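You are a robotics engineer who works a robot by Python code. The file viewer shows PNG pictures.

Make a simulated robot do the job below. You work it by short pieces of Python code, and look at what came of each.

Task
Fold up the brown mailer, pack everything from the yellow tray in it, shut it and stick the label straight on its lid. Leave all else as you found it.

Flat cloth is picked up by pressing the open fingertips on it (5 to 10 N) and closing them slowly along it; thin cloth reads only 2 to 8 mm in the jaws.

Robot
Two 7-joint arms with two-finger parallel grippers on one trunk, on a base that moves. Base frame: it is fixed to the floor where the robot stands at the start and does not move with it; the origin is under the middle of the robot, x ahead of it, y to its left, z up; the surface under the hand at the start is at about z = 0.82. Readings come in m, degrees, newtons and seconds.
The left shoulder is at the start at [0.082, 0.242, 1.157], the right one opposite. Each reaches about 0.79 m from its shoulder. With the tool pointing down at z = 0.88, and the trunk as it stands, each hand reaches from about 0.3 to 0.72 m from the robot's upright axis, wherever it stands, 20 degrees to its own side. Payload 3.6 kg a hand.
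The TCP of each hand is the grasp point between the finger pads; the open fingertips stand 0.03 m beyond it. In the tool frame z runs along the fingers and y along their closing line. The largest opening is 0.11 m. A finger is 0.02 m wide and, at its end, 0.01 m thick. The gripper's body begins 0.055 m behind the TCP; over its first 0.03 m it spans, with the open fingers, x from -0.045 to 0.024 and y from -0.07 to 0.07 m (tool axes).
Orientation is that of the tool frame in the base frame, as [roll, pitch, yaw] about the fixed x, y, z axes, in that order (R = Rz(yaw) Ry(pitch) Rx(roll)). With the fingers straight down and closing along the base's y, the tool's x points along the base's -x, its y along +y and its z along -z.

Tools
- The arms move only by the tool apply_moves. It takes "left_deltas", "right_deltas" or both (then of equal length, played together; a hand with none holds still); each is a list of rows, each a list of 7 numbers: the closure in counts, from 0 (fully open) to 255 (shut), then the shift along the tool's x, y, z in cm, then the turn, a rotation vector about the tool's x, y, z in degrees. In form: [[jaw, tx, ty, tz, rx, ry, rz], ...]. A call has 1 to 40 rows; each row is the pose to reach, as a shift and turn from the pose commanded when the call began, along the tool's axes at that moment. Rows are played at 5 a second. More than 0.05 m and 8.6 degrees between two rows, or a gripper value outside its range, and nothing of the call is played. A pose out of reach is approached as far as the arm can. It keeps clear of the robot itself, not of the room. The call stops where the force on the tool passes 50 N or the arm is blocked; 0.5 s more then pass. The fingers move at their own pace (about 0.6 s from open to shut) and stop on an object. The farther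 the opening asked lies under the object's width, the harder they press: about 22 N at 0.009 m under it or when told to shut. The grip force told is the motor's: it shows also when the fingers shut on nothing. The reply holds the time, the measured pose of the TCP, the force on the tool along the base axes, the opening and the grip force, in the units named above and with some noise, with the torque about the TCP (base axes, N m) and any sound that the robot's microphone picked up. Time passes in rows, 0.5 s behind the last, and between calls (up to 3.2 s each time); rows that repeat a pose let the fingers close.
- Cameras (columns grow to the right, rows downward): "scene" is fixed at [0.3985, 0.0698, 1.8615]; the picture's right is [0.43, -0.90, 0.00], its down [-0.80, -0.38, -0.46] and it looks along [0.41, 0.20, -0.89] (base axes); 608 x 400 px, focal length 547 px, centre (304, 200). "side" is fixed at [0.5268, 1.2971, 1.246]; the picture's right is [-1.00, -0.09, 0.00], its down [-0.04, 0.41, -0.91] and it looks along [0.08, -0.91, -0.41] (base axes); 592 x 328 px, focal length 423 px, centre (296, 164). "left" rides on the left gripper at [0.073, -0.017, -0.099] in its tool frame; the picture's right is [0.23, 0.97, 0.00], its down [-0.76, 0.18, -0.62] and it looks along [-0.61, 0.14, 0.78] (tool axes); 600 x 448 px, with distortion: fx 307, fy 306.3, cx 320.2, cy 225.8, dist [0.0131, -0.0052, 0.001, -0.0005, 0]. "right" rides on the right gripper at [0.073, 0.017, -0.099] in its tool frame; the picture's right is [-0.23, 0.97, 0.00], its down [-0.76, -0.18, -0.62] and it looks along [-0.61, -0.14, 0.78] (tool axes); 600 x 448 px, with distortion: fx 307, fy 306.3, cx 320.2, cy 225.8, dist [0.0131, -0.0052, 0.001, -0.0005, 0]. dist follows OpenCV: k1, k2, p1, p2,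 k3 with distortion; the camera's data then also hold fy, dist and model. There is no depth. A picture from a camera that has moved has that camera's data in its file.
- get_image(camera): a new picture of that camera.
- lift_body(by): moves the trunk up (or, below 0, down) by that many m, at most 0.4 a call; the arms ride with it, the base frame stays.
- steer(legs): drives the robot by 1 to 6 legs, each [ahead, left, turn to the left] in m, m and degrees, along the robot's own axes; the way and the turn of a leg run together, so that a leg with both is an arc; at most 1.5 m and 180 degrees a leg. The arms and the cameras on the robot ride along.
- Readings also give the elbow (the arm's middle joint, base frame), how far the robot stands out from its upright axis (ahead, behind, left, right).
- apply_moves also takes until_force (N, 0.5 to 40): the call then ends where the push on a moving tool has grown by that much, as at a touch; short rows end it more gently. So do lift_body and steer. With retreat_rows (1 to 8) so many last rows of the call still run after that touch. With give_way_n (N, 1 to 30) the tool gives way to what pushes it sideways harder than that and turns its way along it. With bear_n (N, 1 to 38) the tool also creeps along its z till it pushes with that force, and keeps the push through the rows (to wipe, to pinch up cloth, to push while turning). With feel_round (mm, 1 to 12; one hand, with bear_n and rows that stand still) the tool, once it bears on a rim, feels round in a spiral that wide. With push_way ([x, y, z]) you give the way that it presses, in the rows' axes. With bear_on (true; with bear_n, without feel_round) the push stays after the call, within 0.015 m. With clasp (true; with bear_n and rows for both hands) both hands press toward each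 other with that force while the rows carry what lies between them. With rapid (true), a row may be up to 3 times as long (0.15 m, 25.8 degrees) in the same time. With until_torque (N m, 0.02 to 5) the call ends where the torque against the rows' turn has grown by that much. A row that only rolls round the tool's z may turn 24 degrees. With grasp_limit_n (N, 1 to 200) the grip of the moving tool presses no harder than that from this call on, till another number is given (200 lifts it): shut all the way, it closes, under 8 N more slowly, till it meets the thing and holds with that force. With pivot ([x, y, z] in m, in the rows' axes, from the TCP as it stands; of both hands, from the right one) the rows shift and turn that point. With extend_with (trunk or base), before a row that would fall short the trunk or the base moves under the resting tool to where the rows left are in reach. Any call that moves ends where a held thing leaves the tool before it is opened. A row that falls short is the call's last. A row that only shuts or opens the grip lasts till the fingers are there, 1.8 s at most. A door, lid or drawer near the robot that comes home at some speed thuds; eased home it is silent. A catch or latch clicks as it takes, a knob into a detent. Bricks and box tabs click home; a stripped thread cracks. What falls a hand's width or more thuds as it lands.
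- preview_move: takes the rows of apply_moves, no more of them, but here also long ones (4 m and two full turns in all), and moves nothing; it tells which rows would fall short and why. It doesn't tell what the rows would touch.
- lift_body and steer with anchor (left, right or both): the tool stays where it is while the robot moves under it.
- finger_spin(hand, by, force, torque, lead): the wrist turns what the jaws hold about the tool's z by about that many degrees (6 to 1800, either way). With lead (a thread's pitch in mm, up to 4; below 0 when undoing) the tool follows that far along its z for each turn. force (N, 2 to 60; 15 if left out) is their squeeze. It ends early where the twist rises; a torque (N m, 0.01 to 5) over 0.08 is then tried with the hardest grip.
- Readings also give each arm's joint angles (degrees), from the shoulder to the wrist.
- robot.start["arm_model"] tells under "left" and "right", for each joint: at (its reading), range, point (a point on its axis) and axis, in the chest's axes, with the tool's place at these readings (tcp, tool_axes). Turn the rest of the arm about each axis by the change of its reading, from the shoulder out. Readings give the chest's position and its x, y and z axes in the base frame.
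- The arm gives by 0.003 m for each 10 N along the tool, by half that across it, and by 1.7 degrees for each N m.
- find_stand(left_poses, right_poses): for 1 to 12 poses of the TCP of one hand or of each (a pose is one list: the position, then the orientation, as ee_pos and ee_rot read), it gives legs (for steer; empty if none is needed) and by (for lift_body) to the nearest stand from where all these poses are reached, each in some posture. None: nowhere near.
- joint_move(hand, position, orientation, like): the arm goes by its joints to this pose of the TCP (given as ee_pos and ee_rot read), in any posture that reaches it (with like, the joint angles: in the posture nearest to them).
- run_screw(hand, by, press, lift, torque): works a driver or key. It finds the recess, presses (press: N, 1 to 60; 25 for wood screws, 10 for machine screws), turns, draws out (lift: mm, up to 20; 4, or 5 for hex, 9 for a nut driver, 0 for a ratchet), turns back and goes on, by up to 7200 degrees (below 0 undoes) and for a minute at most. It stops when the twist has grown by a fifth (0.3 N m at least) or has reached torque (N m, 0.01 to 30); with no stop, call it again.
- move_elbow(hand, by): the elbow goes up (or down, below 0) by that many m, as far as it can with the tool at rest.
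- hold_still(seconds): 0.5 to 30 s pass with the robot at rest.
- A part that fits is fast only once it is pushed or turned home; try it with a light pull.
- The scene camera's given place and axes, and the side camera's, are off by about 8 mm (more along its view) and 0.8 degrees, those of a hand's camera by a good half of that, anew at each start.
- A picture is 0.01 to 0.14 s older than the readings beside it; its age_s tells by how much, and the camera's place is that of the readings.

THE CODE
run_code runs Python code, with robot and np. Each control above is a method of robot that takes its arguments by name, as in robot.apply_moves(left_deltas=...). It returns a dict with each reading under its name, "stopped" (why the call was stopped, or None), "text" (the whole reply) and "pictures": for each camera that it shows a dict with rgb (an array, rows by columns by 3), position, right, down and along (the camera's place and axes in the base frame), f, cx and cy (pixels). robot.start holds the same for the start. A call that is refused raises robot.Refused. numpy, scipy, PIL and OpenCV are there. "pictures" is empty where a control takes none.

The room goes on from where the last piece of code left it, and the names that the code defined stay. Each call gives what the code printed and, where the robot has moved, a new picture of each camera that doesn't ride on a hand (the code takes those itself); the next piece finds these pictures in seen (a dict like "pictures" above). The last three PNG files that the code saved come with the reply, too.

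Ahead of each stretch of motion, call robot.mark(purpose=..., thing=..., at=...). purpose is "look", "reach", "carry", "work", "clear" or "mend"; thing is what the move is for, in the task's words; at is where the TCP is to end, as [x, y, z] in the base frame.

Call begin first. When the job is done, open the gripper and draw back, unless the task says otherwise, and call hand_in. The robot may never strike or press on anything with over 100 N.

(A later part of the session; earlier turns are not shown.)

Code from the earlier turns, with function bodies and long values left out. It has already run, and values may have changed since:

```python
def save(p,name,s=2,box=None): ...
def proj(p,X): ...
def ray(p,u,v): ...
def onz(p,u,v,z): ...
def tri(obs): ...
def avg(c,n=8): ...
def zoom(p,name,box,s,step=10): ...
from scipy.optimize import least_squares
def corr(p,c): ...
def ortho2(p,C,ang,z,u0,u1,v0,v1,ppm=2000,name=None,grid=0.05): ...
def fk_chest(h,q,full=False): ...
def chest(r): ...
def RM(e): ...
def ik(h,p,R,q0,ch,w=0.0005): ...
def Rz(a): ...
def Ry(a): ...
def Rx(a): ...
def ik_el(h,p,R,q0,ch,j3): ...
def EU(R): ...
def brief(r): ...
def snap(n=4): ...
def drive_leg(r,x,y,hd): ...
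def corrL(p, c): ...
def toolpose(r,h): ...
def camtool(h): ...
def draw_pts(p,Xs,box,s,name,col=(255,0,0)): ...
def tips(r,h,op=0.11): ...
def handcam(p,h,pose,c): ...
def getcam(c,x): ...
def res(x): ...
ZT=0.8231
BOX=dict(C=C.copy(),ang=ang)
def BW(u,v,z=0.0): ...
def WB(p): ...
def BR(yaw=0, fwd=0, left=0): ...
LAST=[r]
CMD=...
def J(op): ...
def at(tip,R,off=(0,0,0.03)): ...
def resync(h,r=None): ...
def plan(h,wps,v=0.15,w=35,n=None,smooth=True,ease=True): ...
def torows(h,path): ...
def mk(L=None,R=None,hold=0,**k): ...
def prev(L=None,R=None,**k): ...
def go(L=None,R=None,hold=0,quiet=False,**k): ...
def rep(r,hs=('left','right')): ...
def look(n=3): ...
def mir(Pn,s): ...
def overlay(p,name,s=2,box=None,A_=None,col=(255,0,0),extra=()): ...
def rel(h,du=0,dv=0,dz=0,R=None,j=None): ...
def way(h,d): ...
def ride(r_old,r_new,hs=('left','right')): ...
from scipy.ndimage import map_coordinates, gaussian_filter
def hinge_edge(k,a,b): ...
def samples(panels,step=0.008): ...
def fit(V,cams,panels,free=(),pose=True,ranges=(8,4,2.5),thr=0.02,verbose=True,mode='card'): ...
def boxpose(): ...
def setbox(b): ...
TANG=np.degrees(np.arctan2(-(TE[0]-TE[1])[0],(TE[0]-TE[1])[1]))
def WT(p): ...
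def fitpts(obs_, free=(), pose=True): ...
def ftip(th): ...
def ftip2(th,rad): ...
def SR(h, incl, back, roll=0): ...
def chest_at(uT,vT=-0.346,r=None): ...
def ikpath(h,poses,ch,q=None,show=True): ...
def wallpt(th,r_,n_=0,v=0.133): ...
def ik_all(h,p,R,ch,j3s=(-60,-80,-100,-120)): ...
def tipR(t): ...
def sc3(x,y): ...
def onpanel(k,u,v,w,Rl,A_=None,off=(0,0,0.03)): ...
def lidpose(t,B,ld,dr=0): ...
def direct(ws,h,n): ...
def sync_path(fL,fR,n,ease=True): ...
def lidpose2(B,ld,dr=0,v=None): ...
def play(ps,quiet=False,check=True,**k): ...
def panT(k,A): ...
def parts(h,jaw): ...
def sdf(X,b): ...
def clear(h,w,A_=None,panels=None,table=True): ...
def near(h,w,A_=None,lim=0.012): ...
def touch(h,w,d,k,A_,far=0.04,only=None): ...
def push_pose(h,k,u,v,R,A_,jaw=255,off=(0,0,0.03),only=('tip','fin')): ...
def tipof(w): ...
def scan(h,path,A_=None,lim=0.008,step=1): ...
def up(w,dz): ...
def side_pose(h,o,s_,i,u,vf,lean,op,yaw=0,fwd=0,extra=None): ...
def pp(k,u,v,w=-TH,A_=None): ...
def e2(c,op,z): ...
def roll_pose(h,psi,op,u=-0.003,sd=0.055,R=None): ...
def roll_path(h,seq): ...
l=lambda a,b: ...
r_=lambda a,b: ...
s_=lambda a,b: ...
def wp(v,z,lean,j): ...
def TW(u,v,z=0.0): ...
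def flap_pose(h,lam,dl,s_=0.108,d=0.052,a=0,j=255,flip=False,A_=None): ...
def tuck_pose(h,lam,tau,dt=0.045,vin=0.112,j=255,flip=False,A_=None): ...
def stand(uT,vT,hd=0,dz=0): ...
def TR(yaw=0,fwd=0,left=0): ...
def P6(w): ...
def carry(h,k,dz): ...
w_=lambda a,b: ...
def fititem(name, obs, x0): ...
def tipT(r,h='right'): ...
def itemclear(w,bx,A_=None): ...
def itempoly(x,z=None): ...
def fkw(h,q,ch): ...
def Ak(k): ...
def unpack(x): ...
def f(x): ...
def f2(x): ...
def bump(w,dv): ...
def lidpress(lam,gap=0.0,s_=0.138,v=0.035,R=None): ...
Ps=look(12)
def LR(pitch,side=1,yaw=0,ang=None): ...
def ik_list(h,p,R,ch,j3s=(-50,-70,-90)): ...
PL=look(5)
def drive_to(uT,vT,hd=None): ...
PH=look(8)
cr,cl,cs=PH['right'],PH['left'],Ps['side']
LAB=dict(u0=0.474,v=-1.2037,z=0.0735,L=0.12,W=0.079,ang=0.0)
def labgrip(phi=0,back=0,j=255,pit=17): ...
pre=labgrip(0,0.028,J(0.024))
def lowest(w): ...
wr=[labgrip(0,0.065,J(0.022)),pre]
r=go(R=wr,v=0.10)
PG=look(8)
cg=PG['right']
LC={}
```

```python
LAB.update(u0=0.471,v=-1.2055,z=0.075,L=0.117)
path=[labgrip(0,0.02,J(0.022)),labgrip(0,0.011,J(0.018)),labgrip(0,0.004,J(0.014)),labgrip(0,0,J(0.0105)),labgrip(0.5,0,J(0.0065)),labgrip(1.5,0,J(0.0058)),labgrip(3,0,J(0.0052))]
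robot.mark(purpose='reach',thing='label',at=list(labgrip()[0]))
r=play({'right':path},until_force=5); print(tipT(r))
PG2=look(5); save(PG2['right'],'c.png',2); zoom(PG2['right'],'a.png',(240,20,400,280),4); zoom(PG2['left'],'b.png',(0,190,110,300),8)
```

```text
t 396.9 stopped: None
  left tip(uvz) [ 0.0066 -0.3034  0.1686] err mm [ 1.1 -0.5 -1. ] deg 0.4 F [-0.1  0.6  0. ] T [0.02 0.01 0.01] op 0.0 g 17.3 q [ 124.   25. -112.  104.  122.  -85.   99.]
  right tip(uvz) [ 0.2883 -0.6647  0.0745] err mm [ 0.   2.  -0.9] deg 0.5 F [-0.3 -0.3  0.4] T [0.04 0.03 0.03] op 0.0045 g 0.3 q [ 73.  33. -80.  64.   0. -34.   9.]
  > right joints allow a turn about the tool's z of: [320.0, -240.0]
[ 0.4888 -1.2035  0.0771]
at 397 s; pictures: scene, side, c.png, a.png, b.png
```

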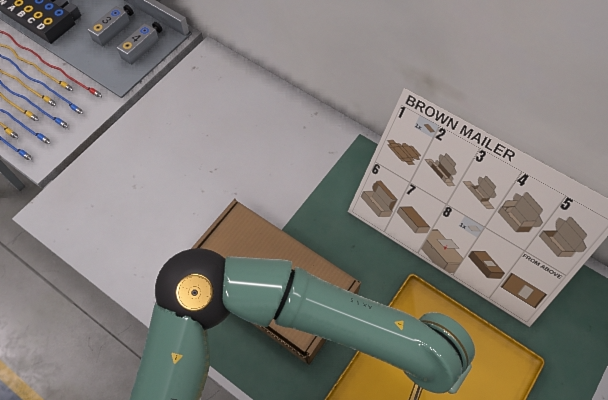

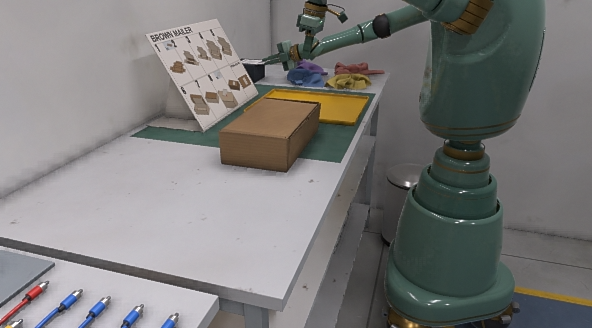

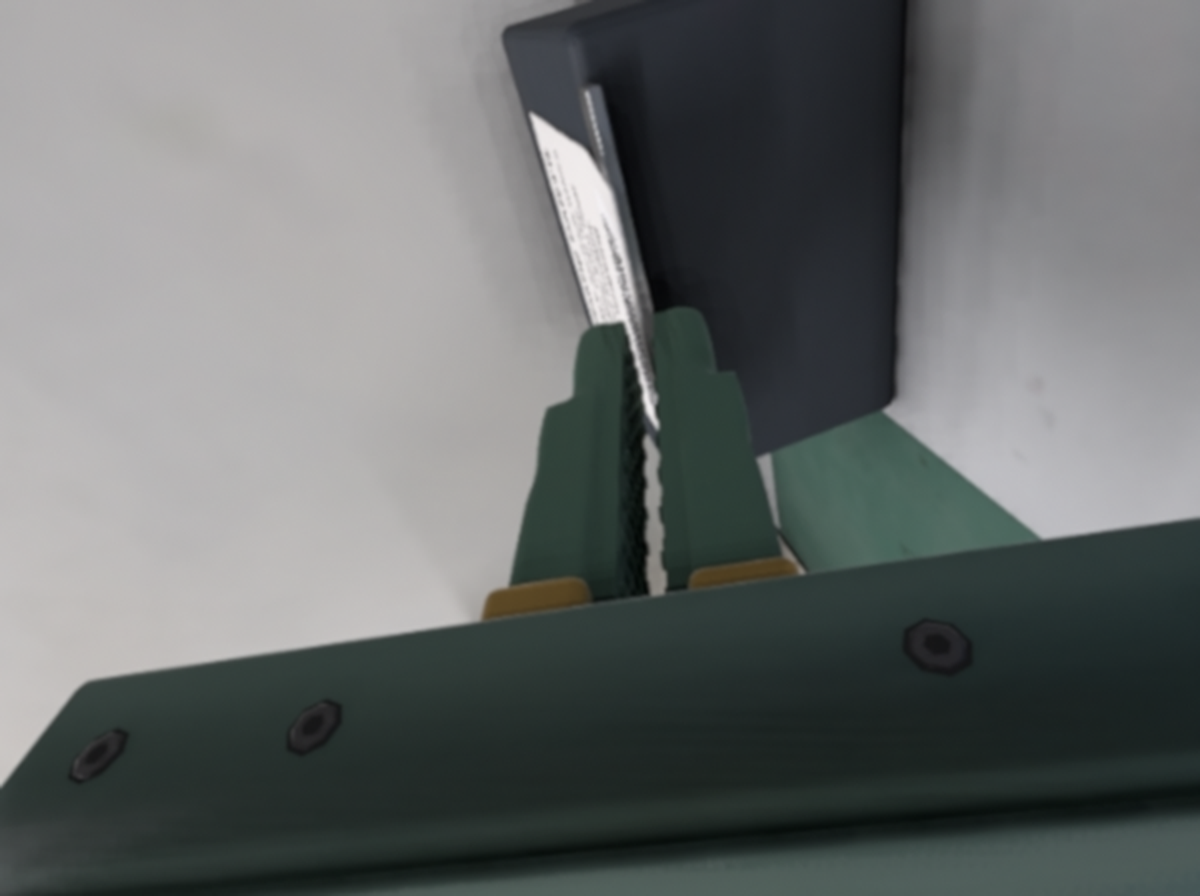

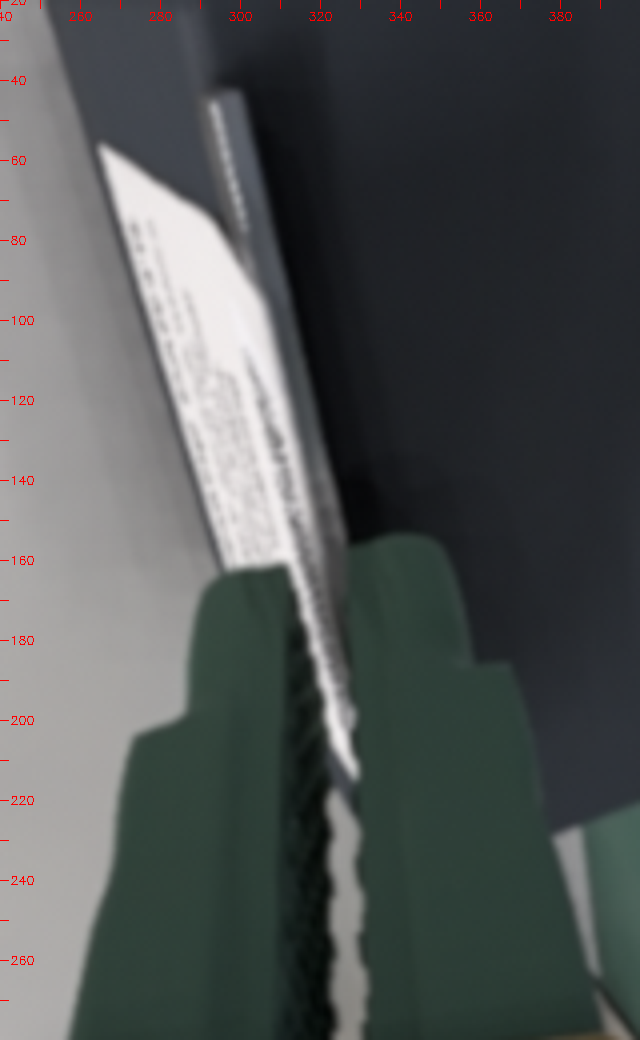

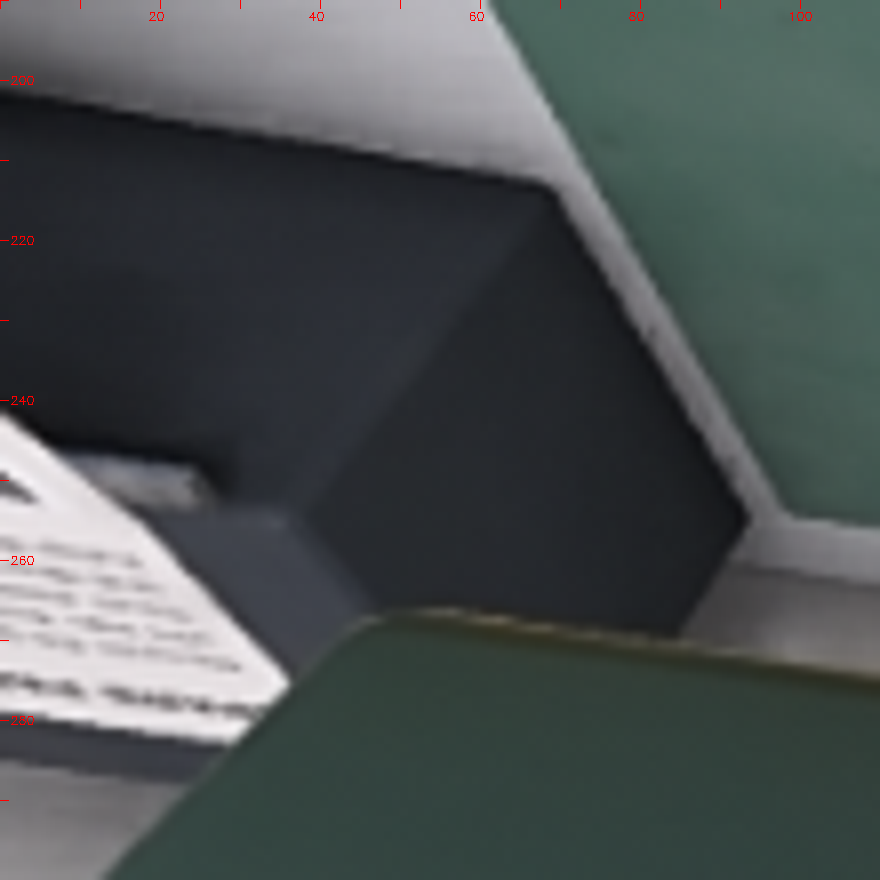

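```python
w=labgrip(4.8,0,255); w=(w[0]+Rz(TANG)@[0.0008,0,0],w[1],255)
r=play({'right':[(labgrip(4,0)[0],w[1],J(0.002)),w,w]}); print(tipT(r))
def slack(w,d): return (w[0]+Rz(TANG)@[d,0,0],w[1],w[2])
path=[slack(labgrip(p_,0),0.0008) for p_ in (6,8,10,12,14,16,18,20,22)]
path+=[up(path[-1],d) for d in (0.004,0.009,0.014,0.019)]
robot.mark(purpose='work',thing='label',at=list(path[-1][0]))
r=play({'right':path},until_force=6); print(tipT(r))
PG3=look(5); save(PG3['right'],'c.png',2); zoom(PG3['side'],'a.png',(225,25,315,95),11); zoom(PG3['left'],'b.png',(0,190,110,300),8)
```

```text
t 397.6 stopped: None
  left tip(uvz) [ 0.0062 -0.3034  0.1686] err mm [ 0.7 -0.5 -1. ] deg 0.4 F [-0.1 -0.2 -0.6] T [-0.01 -0.    0.01] op 0.0 g 17.2 q [ 124.   25. -112.  104.  122.  -85.   99.]
  right tip(uvz) [ 0.289  -0.6651  0.0782] err mm [-0.3  1.6 -0.7] deg 0.4 F [-1.2  0.8  1.3] T [-0.15 -0.06 -0.09] op 0.0002 g 21.7 q [ 74.  33. -81.  64.   1. -35.   8.]
  > right joints allow a turn about the tool's z of: [320.0, -240.0]
[ 0.4895 -1.2039  0.0808]
t 400.7 stopped: None
  left tip(uvz) [ 0.0066 -0.3034  0.1686] err mm [ 1.1 -0.5 -1. ] deg 0.4 F [-1.  -0.4  1. ] T [ 0.02 -0.02 -0.01] op 0.0 g 17.2 q [ 124.   25. -112.  104.  122.  -85.   99.]
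  right tip(uvz) [ 0.297  -0.663   0.1278] err mm [ 0.3  3.6 -1.3] deg 0.5 F [-0.4 -0.1 -0.1] T [ 0.02 -0.02  0.  ] op 0.0002 g 22.4 q [ 80.  35. -83.  68.  12. -37.   2.]
  > right joints allow a turn about the tool's z of: [300.0, -230.0]
[ 0.4975 -1.2018  0.1304]
at 401 s; pictures: scene, side, c.png, a.png, b.png
```

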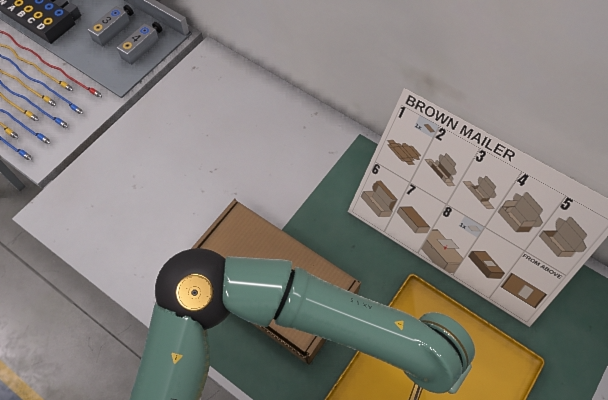

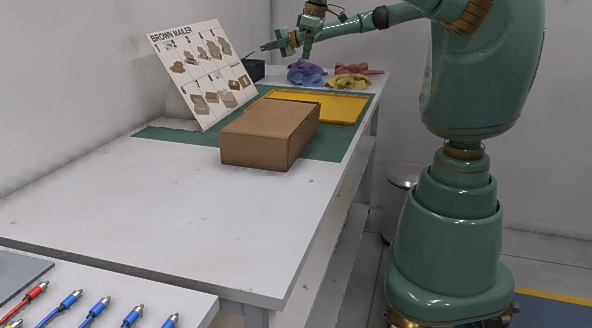

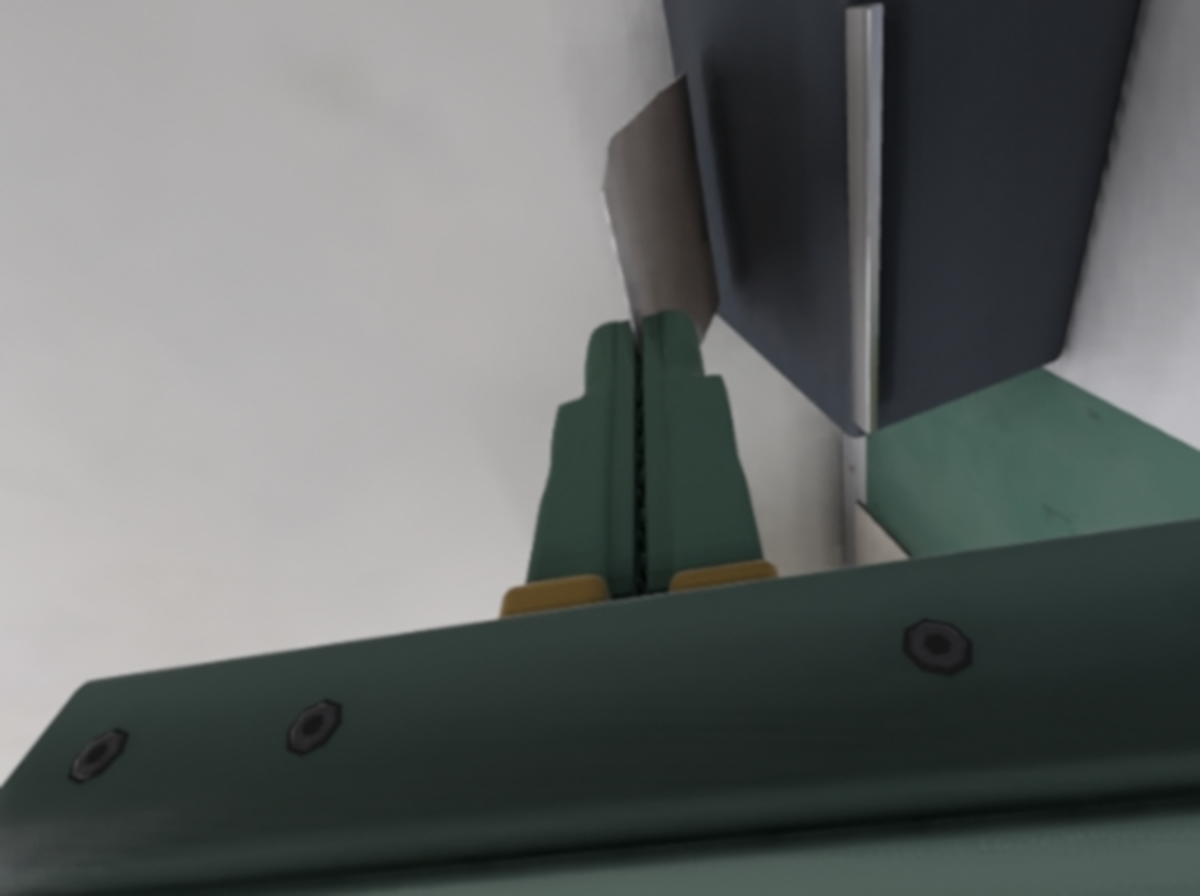

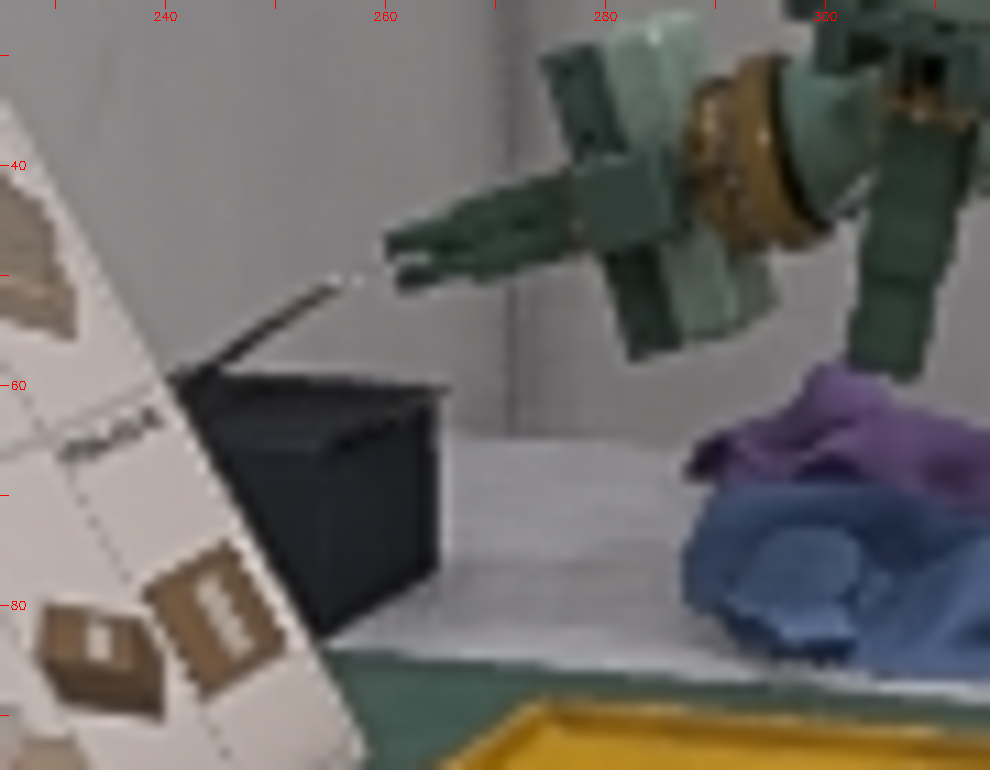

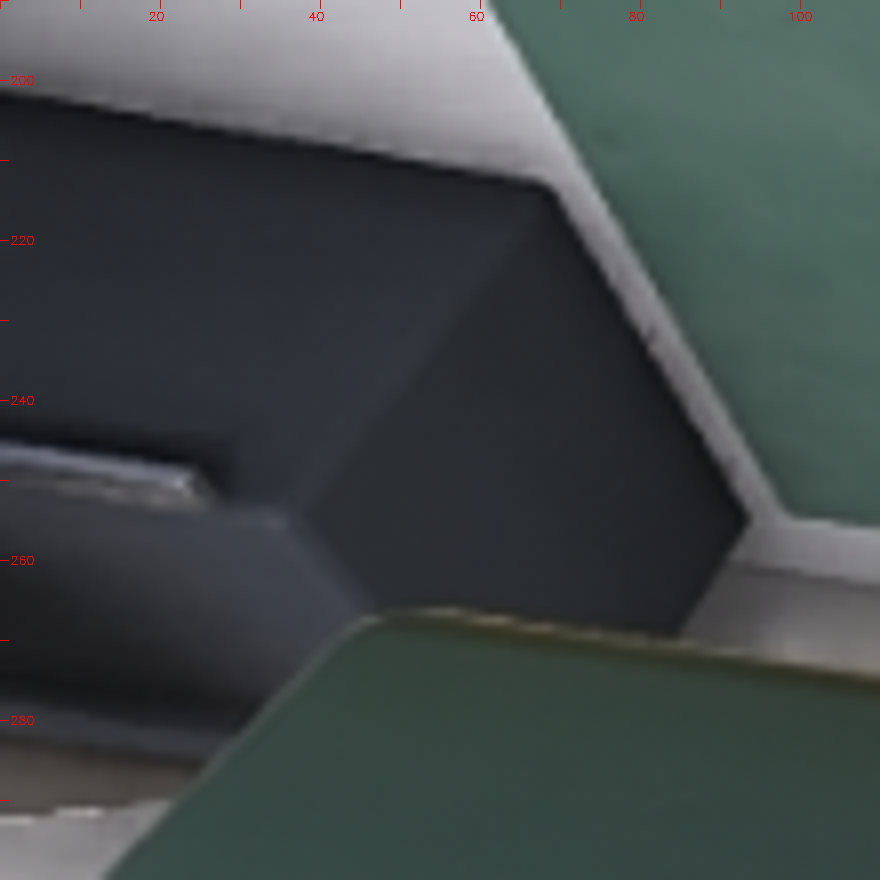

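```python
def labpts(x):
    # x: depth, lateral, yaw, b1, b2 -> corner rows in the tool frame (near edge, hinge 1, hinge 2, far edge) x (camera side, other side)
    d,lat,yw,b1,b2=x; SL=LAB['L']/3; p=np.array([0,0,-d]); rows=[p]
    for a in (0,b1,b1+b2): p=p+SL*np.array([0,np.sin(np.radians(a)),np.cos(np.radians(a))]); rows.append(p)
    return np.array([[Ry(yw)@(q+[s*LAB['W']/2,0,0])+[lat,0,0.03] for s in (1,-1)] for q in rows])
def labworld(x,r=None):
    p,R=toolpose(r or LAST[0],'right'); return labpts(x)@R.T+p
def labfit(obs,x0):
    x0=np.array(x0,float); sc=np.array([1000,1000,1,1,1.])
    def f(y): W_=labworld(y/sc); return np.r_[np.concatenate([proj(c,W_[i,j])-[a,b] for c,i,j,a,b in obs]),(y-x0*sc)*[.3,.3,.3,.02,.02]]
    o=least_squares(f,x0*sc); print(np.round(o.x/sc,4),np.round(o.fun[:2*len(obs)],1)); return o.x/sc
c3=PG3['right']; zoom(c3,'a.png',(285,25,375,185),6)
LAB['L']=0.119
XL=labfit([(c3,0,0,302,93.5),(c3,1,0,305,69.5),(c3,2,0,328.5,47),(c3,3,0,342.5,37.5),(c3,3,1,359.5,152.5)],[0.018,0,0,18,5])
print(np.round([[WT(p) for p in row] for row in labworld(XL)],4))
for st in [(-0.36,-0.60),(-0.40,-0.55),(-0.42,-0.50)]:
    R_=LR(15,-1,ang=BOX['ang']); print(st); ch_=stand(*st); ik_all('right',at(BW(-0.037,0,0.0955),R_),R_,ch_,j3s=(-80,-100))
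    ikpath('left',[(at(BW(u,0,0.082),BR(0,5,0)),BR(0,5,0)) for u in (0.04,-0.04)],ch_)
```

```text
[ 0.0119  0.0001 -0.8839 18.2173 -4.4651] [-2.4 -0.  -1.1  0.1  0.5  2.5 -0.5 -1.1  0.2 -0.8]
[[[ 0.4867 -1.2417  0.1334]
  [ 0.4855 -1.1627  0.1345]]

 [[ 0.5246 -1.2409  0.1217]
  [ 0.5234 -1.1619  0.1228]]

 [[ 0.5569 -1.2401  0.0987]
  [ 0.5557 -1.1611  0.0998]]

 [[ 0.591  -1.2393  0.0783]
  [ 0.5897 -1.1604  0.0794]]]
(-0.36, -0.6)
    [ 50.   1. -80. 101. 109. 113. 129.] OK el [-0.27 -0.28  0.1 ]
    [  50.    1.  -80.  101.    4. -113.   24.] OK el [-0.27 -0.28  0.1 ]
    [  72.    1. -100.  101.  121.  127.  142.] OK el [-0.21 -0.28  0.19]
    [  72.    1. -100.  101.   32. -127.   53.] OK el [-0.21 -0.28  0.19]
[ 106.   10. -110.   66.  125.  -87.   79.] 0.0 el [-0.17  0.21  0.36]
[ 111.   18. -113.   91.  120.  -82.   95.] 0.0 el [-0.18  0.25  0.39]
(-0.4, -0.55)
    [ 56.  11. -80. 103. 119. 107. 136.] OK el [-0.29 -0.29  0.13]
    [  56.   11.  -80.  103.    7. -107.   24.] OK el [-0.29 -0.28  0.13]
    [  75.   11. -100.  103.  130.  117.  150.] OK el [-0.24 -0.28  0.2 ]
    [  75.   11. -100.  103.   28. -117.   48.] OK el [-0.24 -0.28  0.2 ]
[ 101.   -7. -106.   34.  129.  -93.   68.] 0.0 el [-0.22  0.16  0.34]
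[ 108.    6. -110.   73.  124.  -85.   89.] 0.0 el [-0.21  0.23  0.37]
(-0.42, -0.5)
    [ 58.  19. -80. 107. 126. 101. 141.] OK el [-0.31 -0.28  0.14]
    [  58.   19.  -80.  107.    9. -102.   24.] OK el [-0.31 -0.28  0.14]
    [  76.   19. -100.  107.  133.  109.  155.] OK el [-0.26 -0.28  0.21]
    [  76.   19. -100.  107.   23. -109.   45.] OK el [-0.26 -0.28  0.21]
[ 97. -21. -99.  11. 122. -93.  60.] 1.97 el [-0.26  0.14  0.32]
[ 102.   -4. -104.   55.  124.  -92.   86.] 0.0 el [-0.23  0.23  0.35]
at 401 s; pictures: a.png
```

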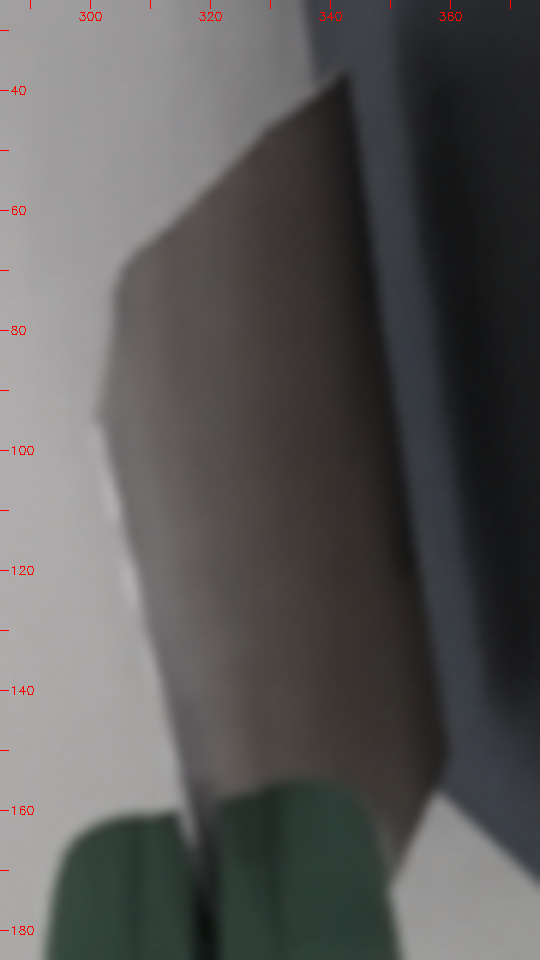

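```python
cT=WT(chest(LAST[0])[0]); ST=(-0.37,-0.60); dS=Rz(TANG)@np.array([ST[0]+0.0605-cT[0],ST[1]-cT[1],0]); print(dS)
Rl=LR(15,-1,ang=BOX['ang']); RpL=BR(0,5,0)
preP=(at(BW(-0.03,0,0.18),Rl)-dS,Rl,255); waitL=(at(BW(0.025,0.135,0.175),RpL)-dS,RpL,J(0.035))
cR=CMD['right']
wr=[(cR[0]+Rz(TANG)@[-0.008,0,0.022],cR[1],255),(at(TW(0.42,-1.18,0.178),Rl),Rl,255),(at(TW(0.31,-1.06,0.184),Rl),Rl,255),preP]
ps=mk([waitL],wr,v=0.15); ps['left']=plan('left',[waitL],n=9); ps['left']+=[ps['left'][-1]]*(len(ps['right'])-9)
robot.mark(purpose='carry',thing='label',at=list(at(BW(-0.037,0,0.0955),Rl)))
r=play(ps)
Pq=look(2); save(Pq['right'],'a.png',1.5)
assert not r['stopped']
r=drive_to(*ST)
PP_=look(6); save(PP_['left'],'b.png',2); save(PP_['right'],'c.png',2)
```

```text
[0.00126088 0.33952597 0.        ]
t 404.9 stopped: None
  left tip(uvz) [ 0.0947 -0.1975  0.1743] err mm [ 1.4  0.2 -0.7] deg 0.3 F [ 0.2  0.8 -0.5] T [-0.02 -0.01 -0.01] op 0.035 g 0.0 q [ 118.   30. -110.   77.  133.  -96.   72.]
  right tip(uvz) [ 0.0407 -0.3307  0.1817] err mm [2.5 1.8 1.7] deg 0.4 F [ 0.3 -0.  -0.3] T [ 0.01  0.   -0.03] op 0.0002 g 21.8 q [  64.    0.  -78.  106.   24. -125.   28.]
  > left joints allow a turn about the tool's z of: [280.0, -120.0]
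  > right joints allow a turn about the tool's z of: [130.0, -260.0]
from [-0.302 -0.934] leg [-0.066  0.334  0.   ]
t 407.6 stopped: None
  left tip(uvz) [0.0261 0.1357 0.1744] err mm [ 1.4  0.2 -0.7] deg 0.3 F [-0.2  0.4 -0.5] T [-0.    0.01  0.01] op 0.035 g 0.0 q [ 118.   30. -110.   77.  133.  -96.   72.]
  right tip(uvz) [-0.0282  0.0023  0.1802] err mm [2.5 1.8 1.7] deg 0.4 F [ 0.6  0.8 -0.3] T [-0.01  0.03 -0.02] op 0.0002 g 22.5 q [  64.    0.  -78.  106.   24. -126.   28.]
chest T [-0.308 -0.599  0.343]
at 408 s; pictures: scene, side, a.png, b.png, c.png
```

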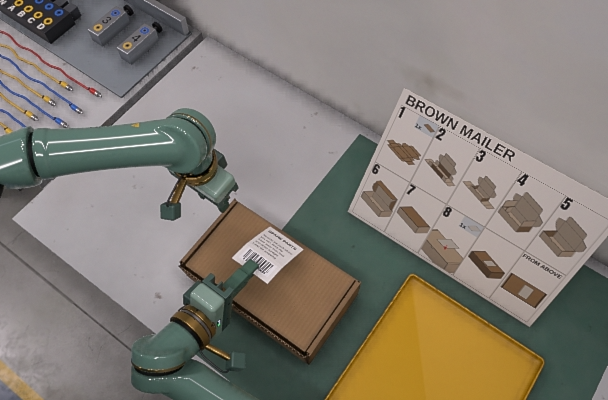

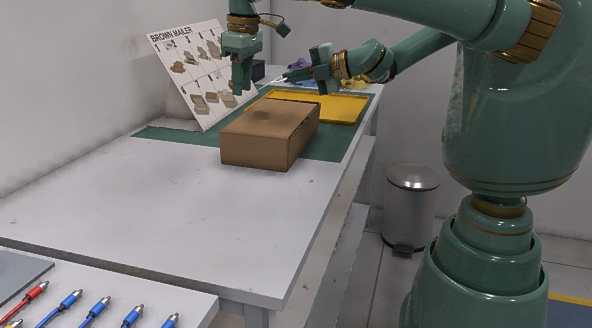

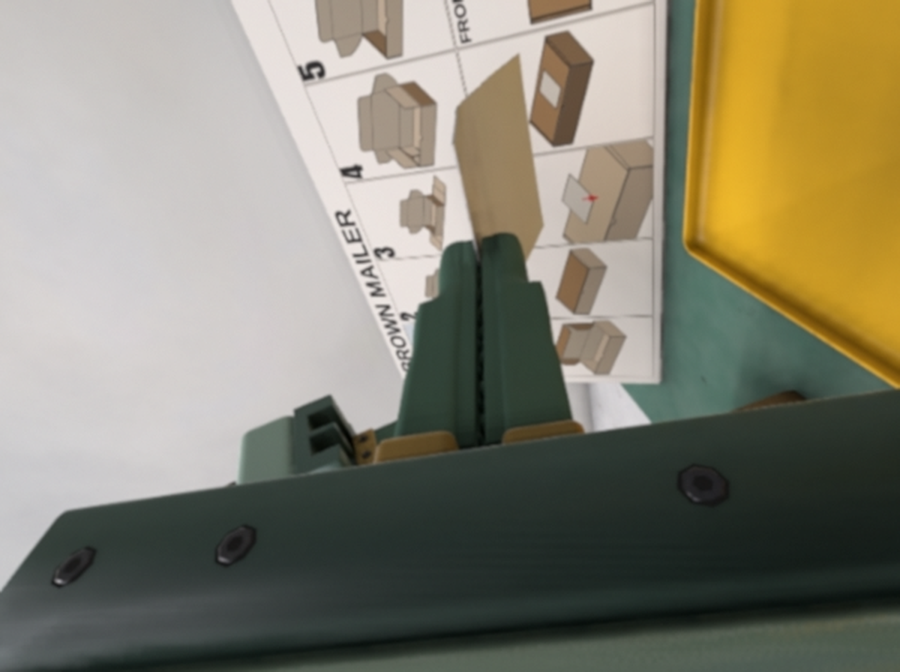

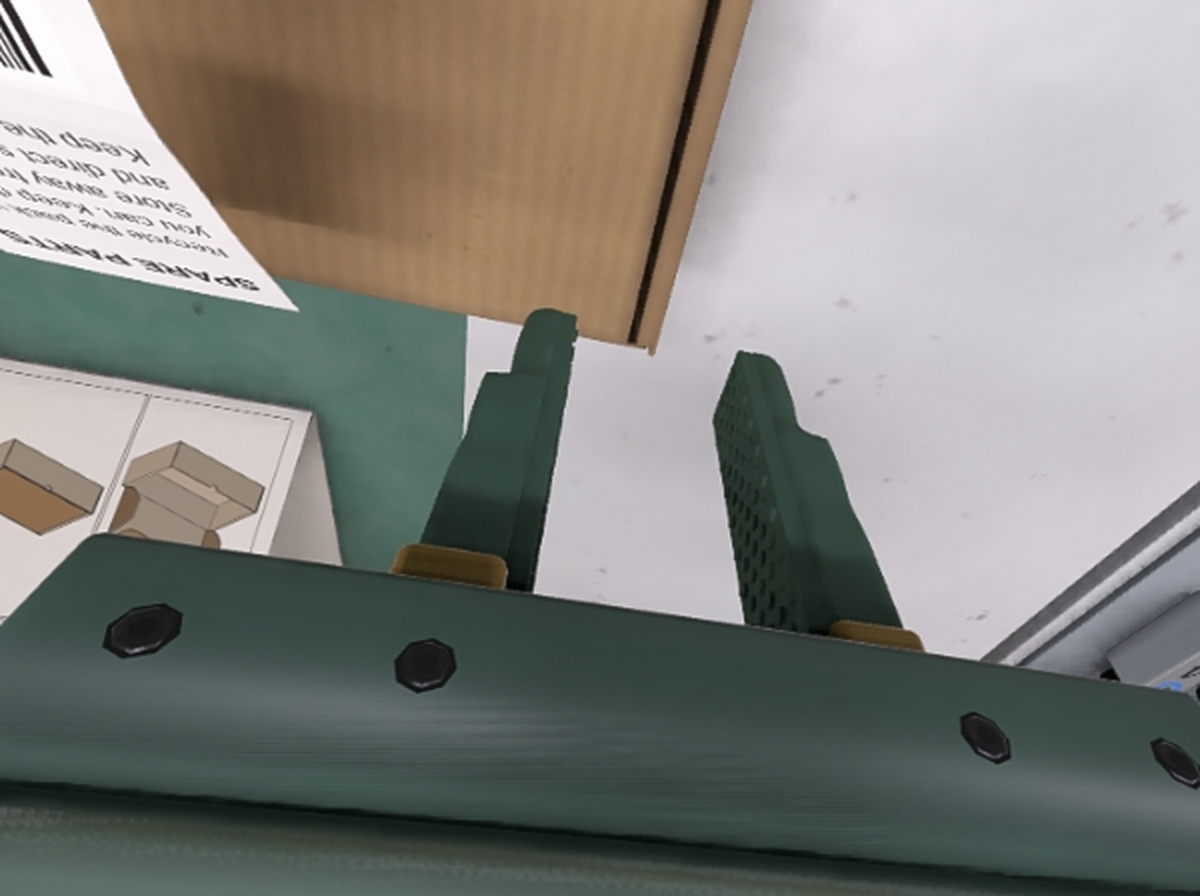

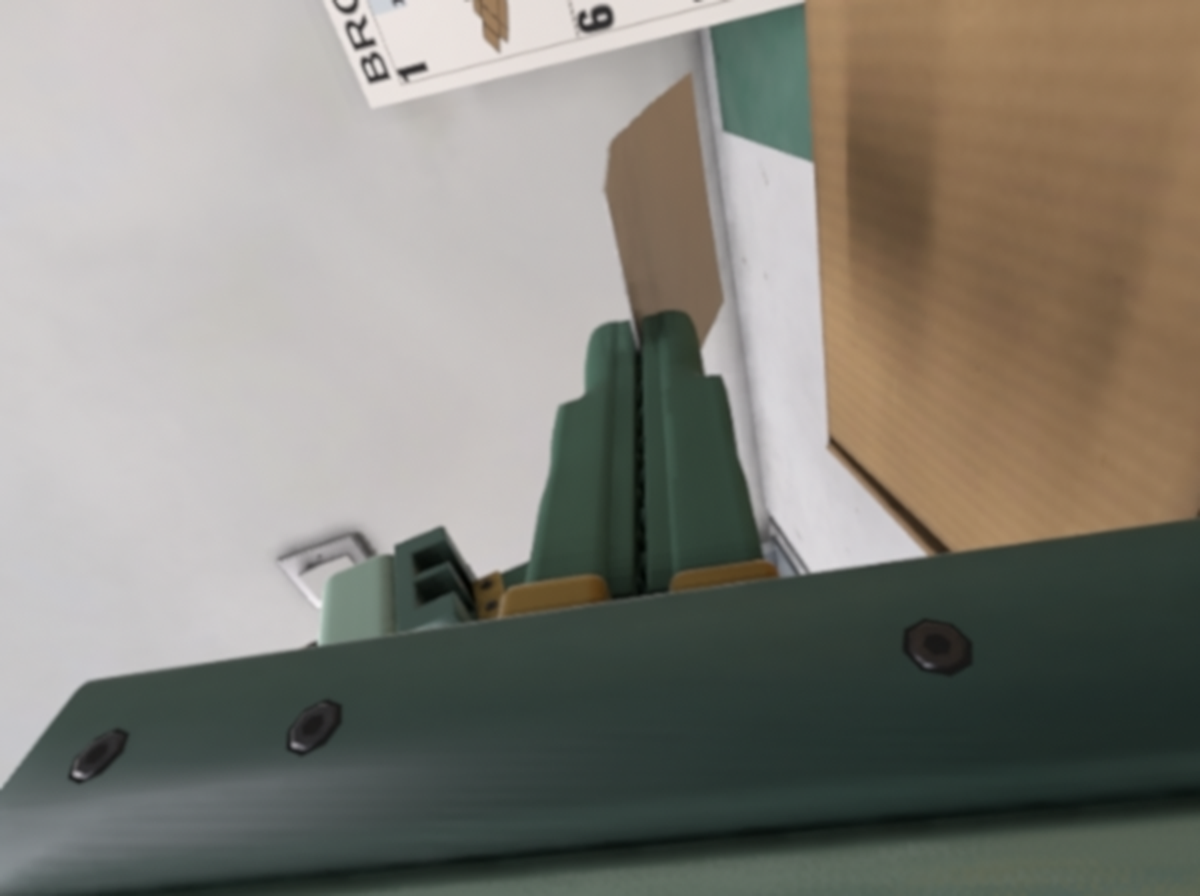

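```python
PP_=look(10); zoom(PP_['scene'],'a.png',(222,215,312,295),11)
overlay(PP_['scene'],'b.png',5,(165,185,380,375)); overlay(PP_['left'],'c.png',2)
```

```text
at 408 s; pictures: a.png, b.png, c.png
```

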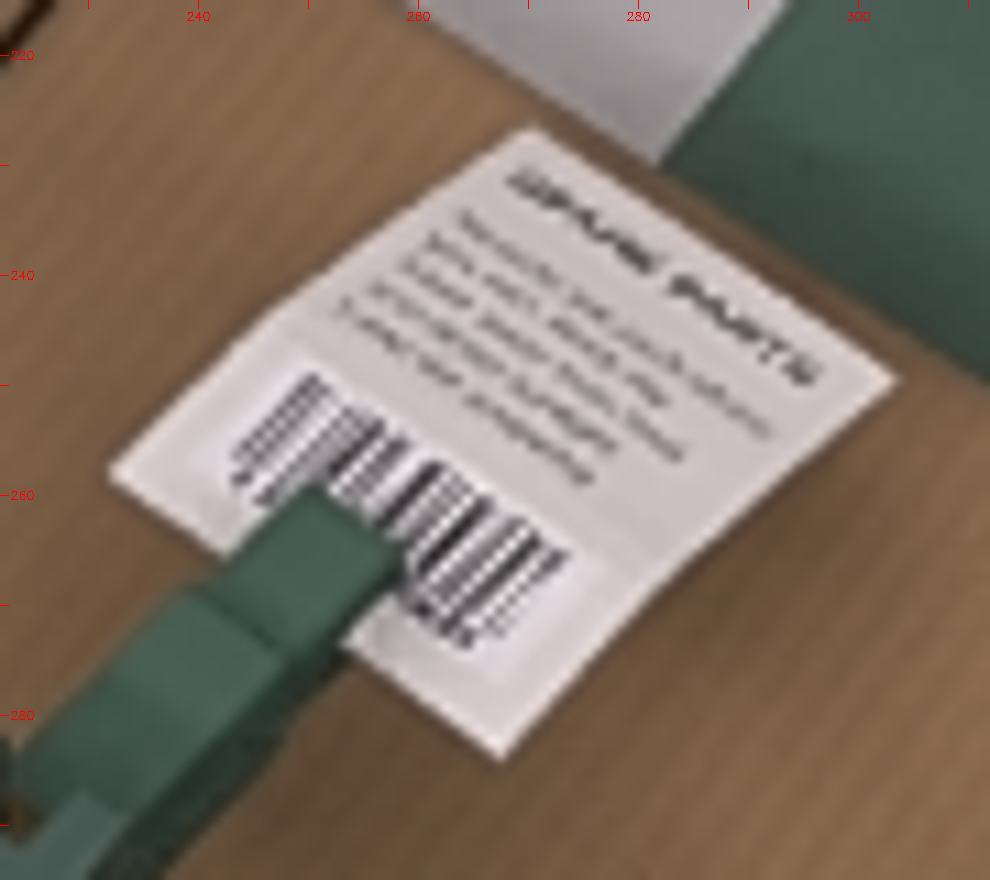

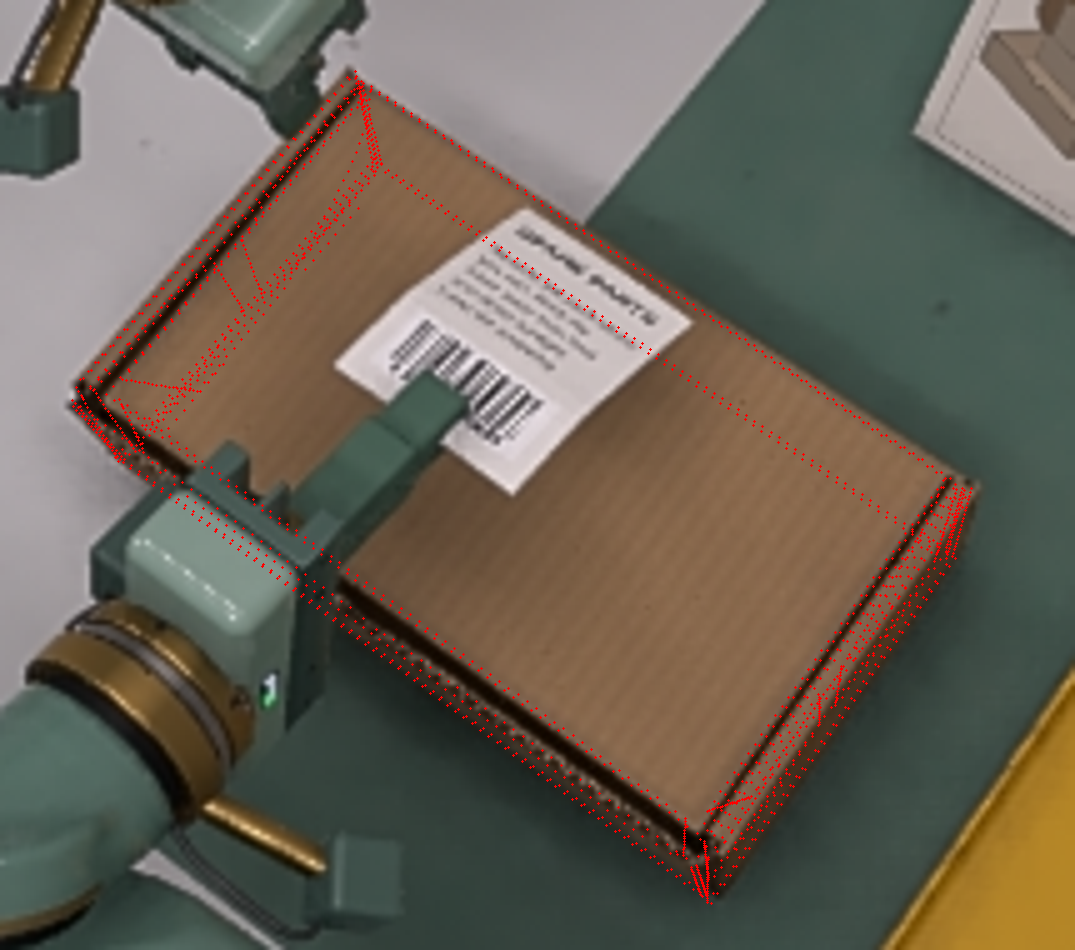

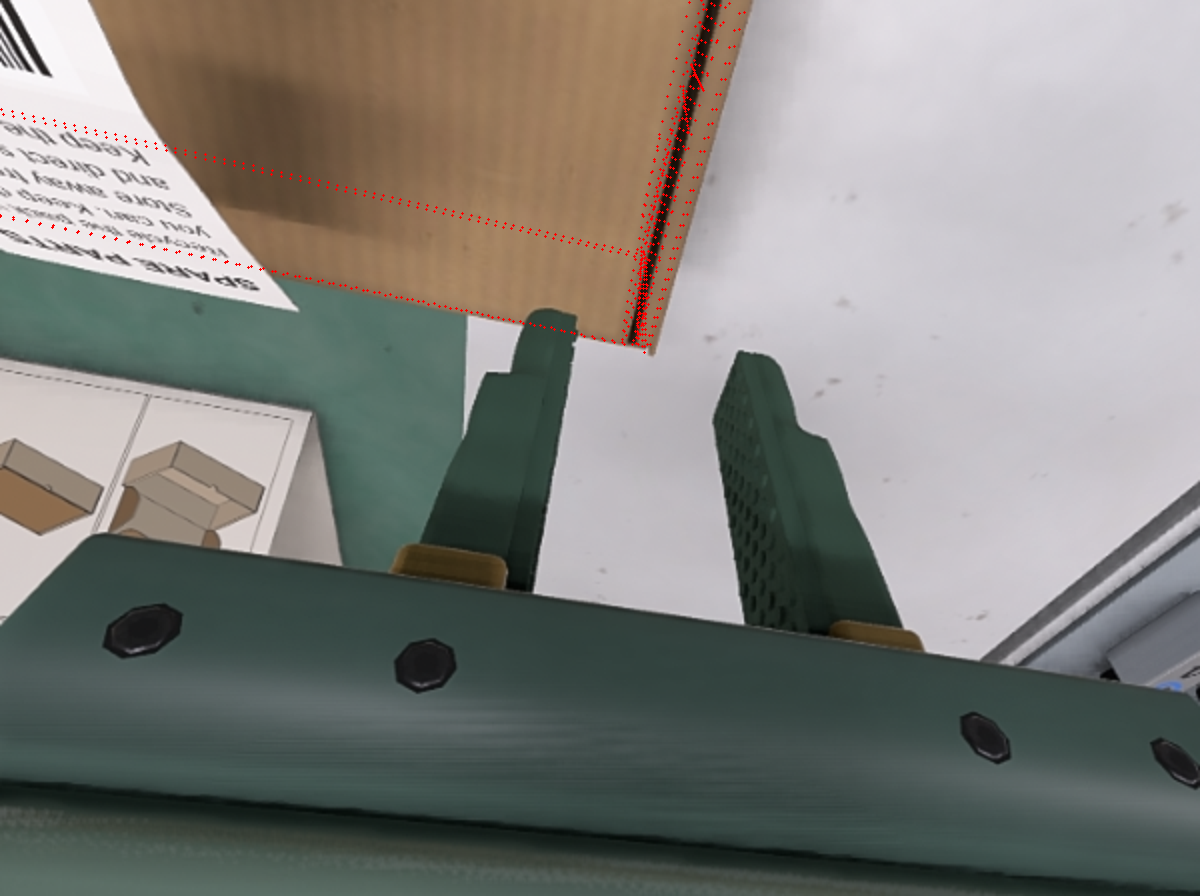

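```python
cs_,cl_,cr_=PP_['scene'],PP_['left'],PP_['right']; sz=lambda a,b:(222+a/11,215+b/11)
obs=[(cs_,0,1,*sz(105,472)),(cs_,0,0,*sz(501,764)),(cs_,3,1,*sz(531,123)),(cs_,3,0,*sz(903,379)),(cs_,1,1,*sz(262,322)),(cs_,1,0,*sz(650,600)),
(cl_,3,1,149.5,155.3),(cl_,1,1,71,56),(cr_,0,0,302.3,94),(cr_,1,0,305,71),(cr_,3,0,345.3,36.8),(cr_,3,1,361.7,151)]
LAB['L']=0.12; LAB['W']=0.08
XL=labfit(obs,[0.016,0,0,16,0])
Wl=np.array([[WB(p) for p in row] for row in labworld(XL)]); print(np.round(Wl,4))
for nm,o in {'far left':[(cs_,*sz(531,123)),(cl_,149.5,155.3),(cr_,361.7,151)],'far right':[(cs_,*sz(903,379)),(cr_,345.3,36.8)],'near right':[(cs_,*sz(501,764)),(cr_,302.3,94)]}.items():
    X_,e=tri(o); print(nm,np.round(WB(X_),4),e)
print('scene only near edge',[np.round(WB(onz(cs_,*px,ZT+Wl[0,:,2].mean())),4) for px in [sz(105,472),sz(501,764)]])
print('scene only far edge',[np.round(WB(onz(cs_,*px,ZT+Wl[3,:,2].mean())),4) for px in [sz(531,123),sz(903,379)]])
print('lid corners scene',[np.round(WB(onz(cs_,165+a/5,185+b/5,ZT+z)),4) for a,b,z in [(362,92,.083),(946,478,.083),(699,835,.080),(102,403,.080)]])
p,R=toolpose(LAST[0],'right'); print(np.round(Rz(-BOX['ang'])@R,4))
```

```text
[ 0.0183  0.0016  0.1533 -1.3147 36.7217] [-2.   1.  -0.5  1.6 -1.4  0.3 -0.1  1.2 -1.1 -0.1  0.4  0.8  3.5 -0.5  6.2 -2.2 -5.1  0.3 -3.1 -4.1 -2.6 -5.5 -0.6  2.3]
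[[[-0.0461 -0.0393  0.1848]
  [-0.0457  0.0407  0.1853]]

 [[-0.0075 -0.0394  0.1743]
  [-0.0071  0.0406  0.1748]]

 [[ 0.0314 -0.0395  0.1647]
  [ 0.0317  0.0405  0.1652]]

 [[ 0.0567 -0.0394  0.1338]
  [ 0.0571  0.0406  0.1343]]]
far left [0.0586 0.039  0.1336] [array([-0.2,  0.4]), array([1.4, 0.5]), array([-0.8, -0.6])]
far right [ 0.0594 -0.0367  0.1317] [array([-0.4, -0.3]), array([ 0. , -1.6])]
near right [-0.0429 -0.0379  0.1827] [array([0.1, 0.1]), array([0.1, 0.6])]
scene only near edge [array([-0.0424,  0.0393,  0.185 ]), array([-0.0434, -0.0383,  0.185 ])]
scene only far edge [array([0.0592, 0.0391, 0.134 ]), array([ 0.0587, -0.0381,  0.134 ])]
lid corners scene [array([0.0767, 0.1386, 0.083 ]), array([ 0.08 , -0.137,  0.083]), array([-0.078 , -0.1394,  0.08  ]), array([-0.0812,  0.1355,  0.08  ])]
[[-0.0016 -0.2622  0.965 ]
 [-1.      0.0071  0.0003]
 [-0.007  -0.965  -0.2622]]
at 408 s; pictures: none, as the robot has not moved
```

```python
def linefit(c,z,axis,pos,rng,kind,half=0.008,n=40):
    # axis 'u': a line running along u near v=pos; returns angle (deg, about z) and place
    ts=np.linspace(*rng,n); ss=np.arange(-half,half,0.0001); out=[]; g=gaussian_filter(c['rgb'].astype(float).mean(2),0.5); col=gaussian_filter((c['rgb'][...,0].astype(float)-c['rgb'][...,2]),0.5)
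    for t in ts:
        X_=np.array([BW(t,pos+s,z) if axis=='u' else BW(pos+s,t,z) for s in ss[[0,-1]]]); X_=X_[0]+np.linspace(0,1,len(ss))[:,None]*(X_[1]-X_[0])
        uv=proj(c,X_)-0.5
        if uv.min()<2 or uv[:,0].max()>c['rgb'].shape[1]-3 or uv[:,1].max()>c['rgb'].shape[0]-3: continue
        f=map_coordinates(col if kind=='col' else g,[uv[:,1],uv[:,0]],order=3)
        if kind=='dark': w_=np.clip(np.percentile(f,35)-f,0,None)**2
        else: d=np.abs(np.gradient(gaussian_filter(f,3))); w_=np.clip(d-0.6*d.max(),0,None)
        if w_.sum()>0: out.append((t,pos+(w_*ss).sum()/w_.sum()))
    o=np.array(out)
    if len(o)<6: return None
    s=least_squares(lambda x:(o[:,1]-x[0]-x[1]*o[:,0])*1000,[np.median(o[:,1]),0],loss='cauchy',f_scale=0.3)
    return round(float(np.degrees(np.arctan(s.x[1]))*(1 if axis=='u' else -1)),2),round(float(s.x[0]),4),len(o),round(float(np.median(np.abs(s.fun))),2)
for nm,c in [('scene',PP_['scene']),('left now',PP_['left']),('left before',PL['left'])]:
    print(nm,'L gap',linefit(c,0.082,'u',0.140,(-0.065,0.07),'dark'),'R gap',linefit(c,0.082,'u',-0.140,(-0.065,0.07),'dark'),'rear',linefit(c,0.083,'v',0.082,(-0.125,0.125),'col',0.005),'front gap',linefit(c,0.080,'v',-0.082,(-0.125,0.125),'dark',0.006))
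```

```text
scene L gap (1.02, 0.1397, 40, 0.07) R gap (0.67, -0.1394, 40, 0.06) rear (0.84, 0.0823, 40, 0.25) front gap (0.61, -0.0826, 40, 0.2)
left now L gap (0.76, 0.1394, 30, 0.03) R gap None rear (0.4, 0.0817, 32, 0.21) front gap None
left before L gap (1.19, 0.1384, 40, 0.04) R gap (-0.62, -0.1393, 23, 0.06) rear (0.57, 0.0817, 40, 0.09) front gap (0.56, -0.0842, 18, 0.03)
at 408 s; pictures: none, as the robot has not moved
```

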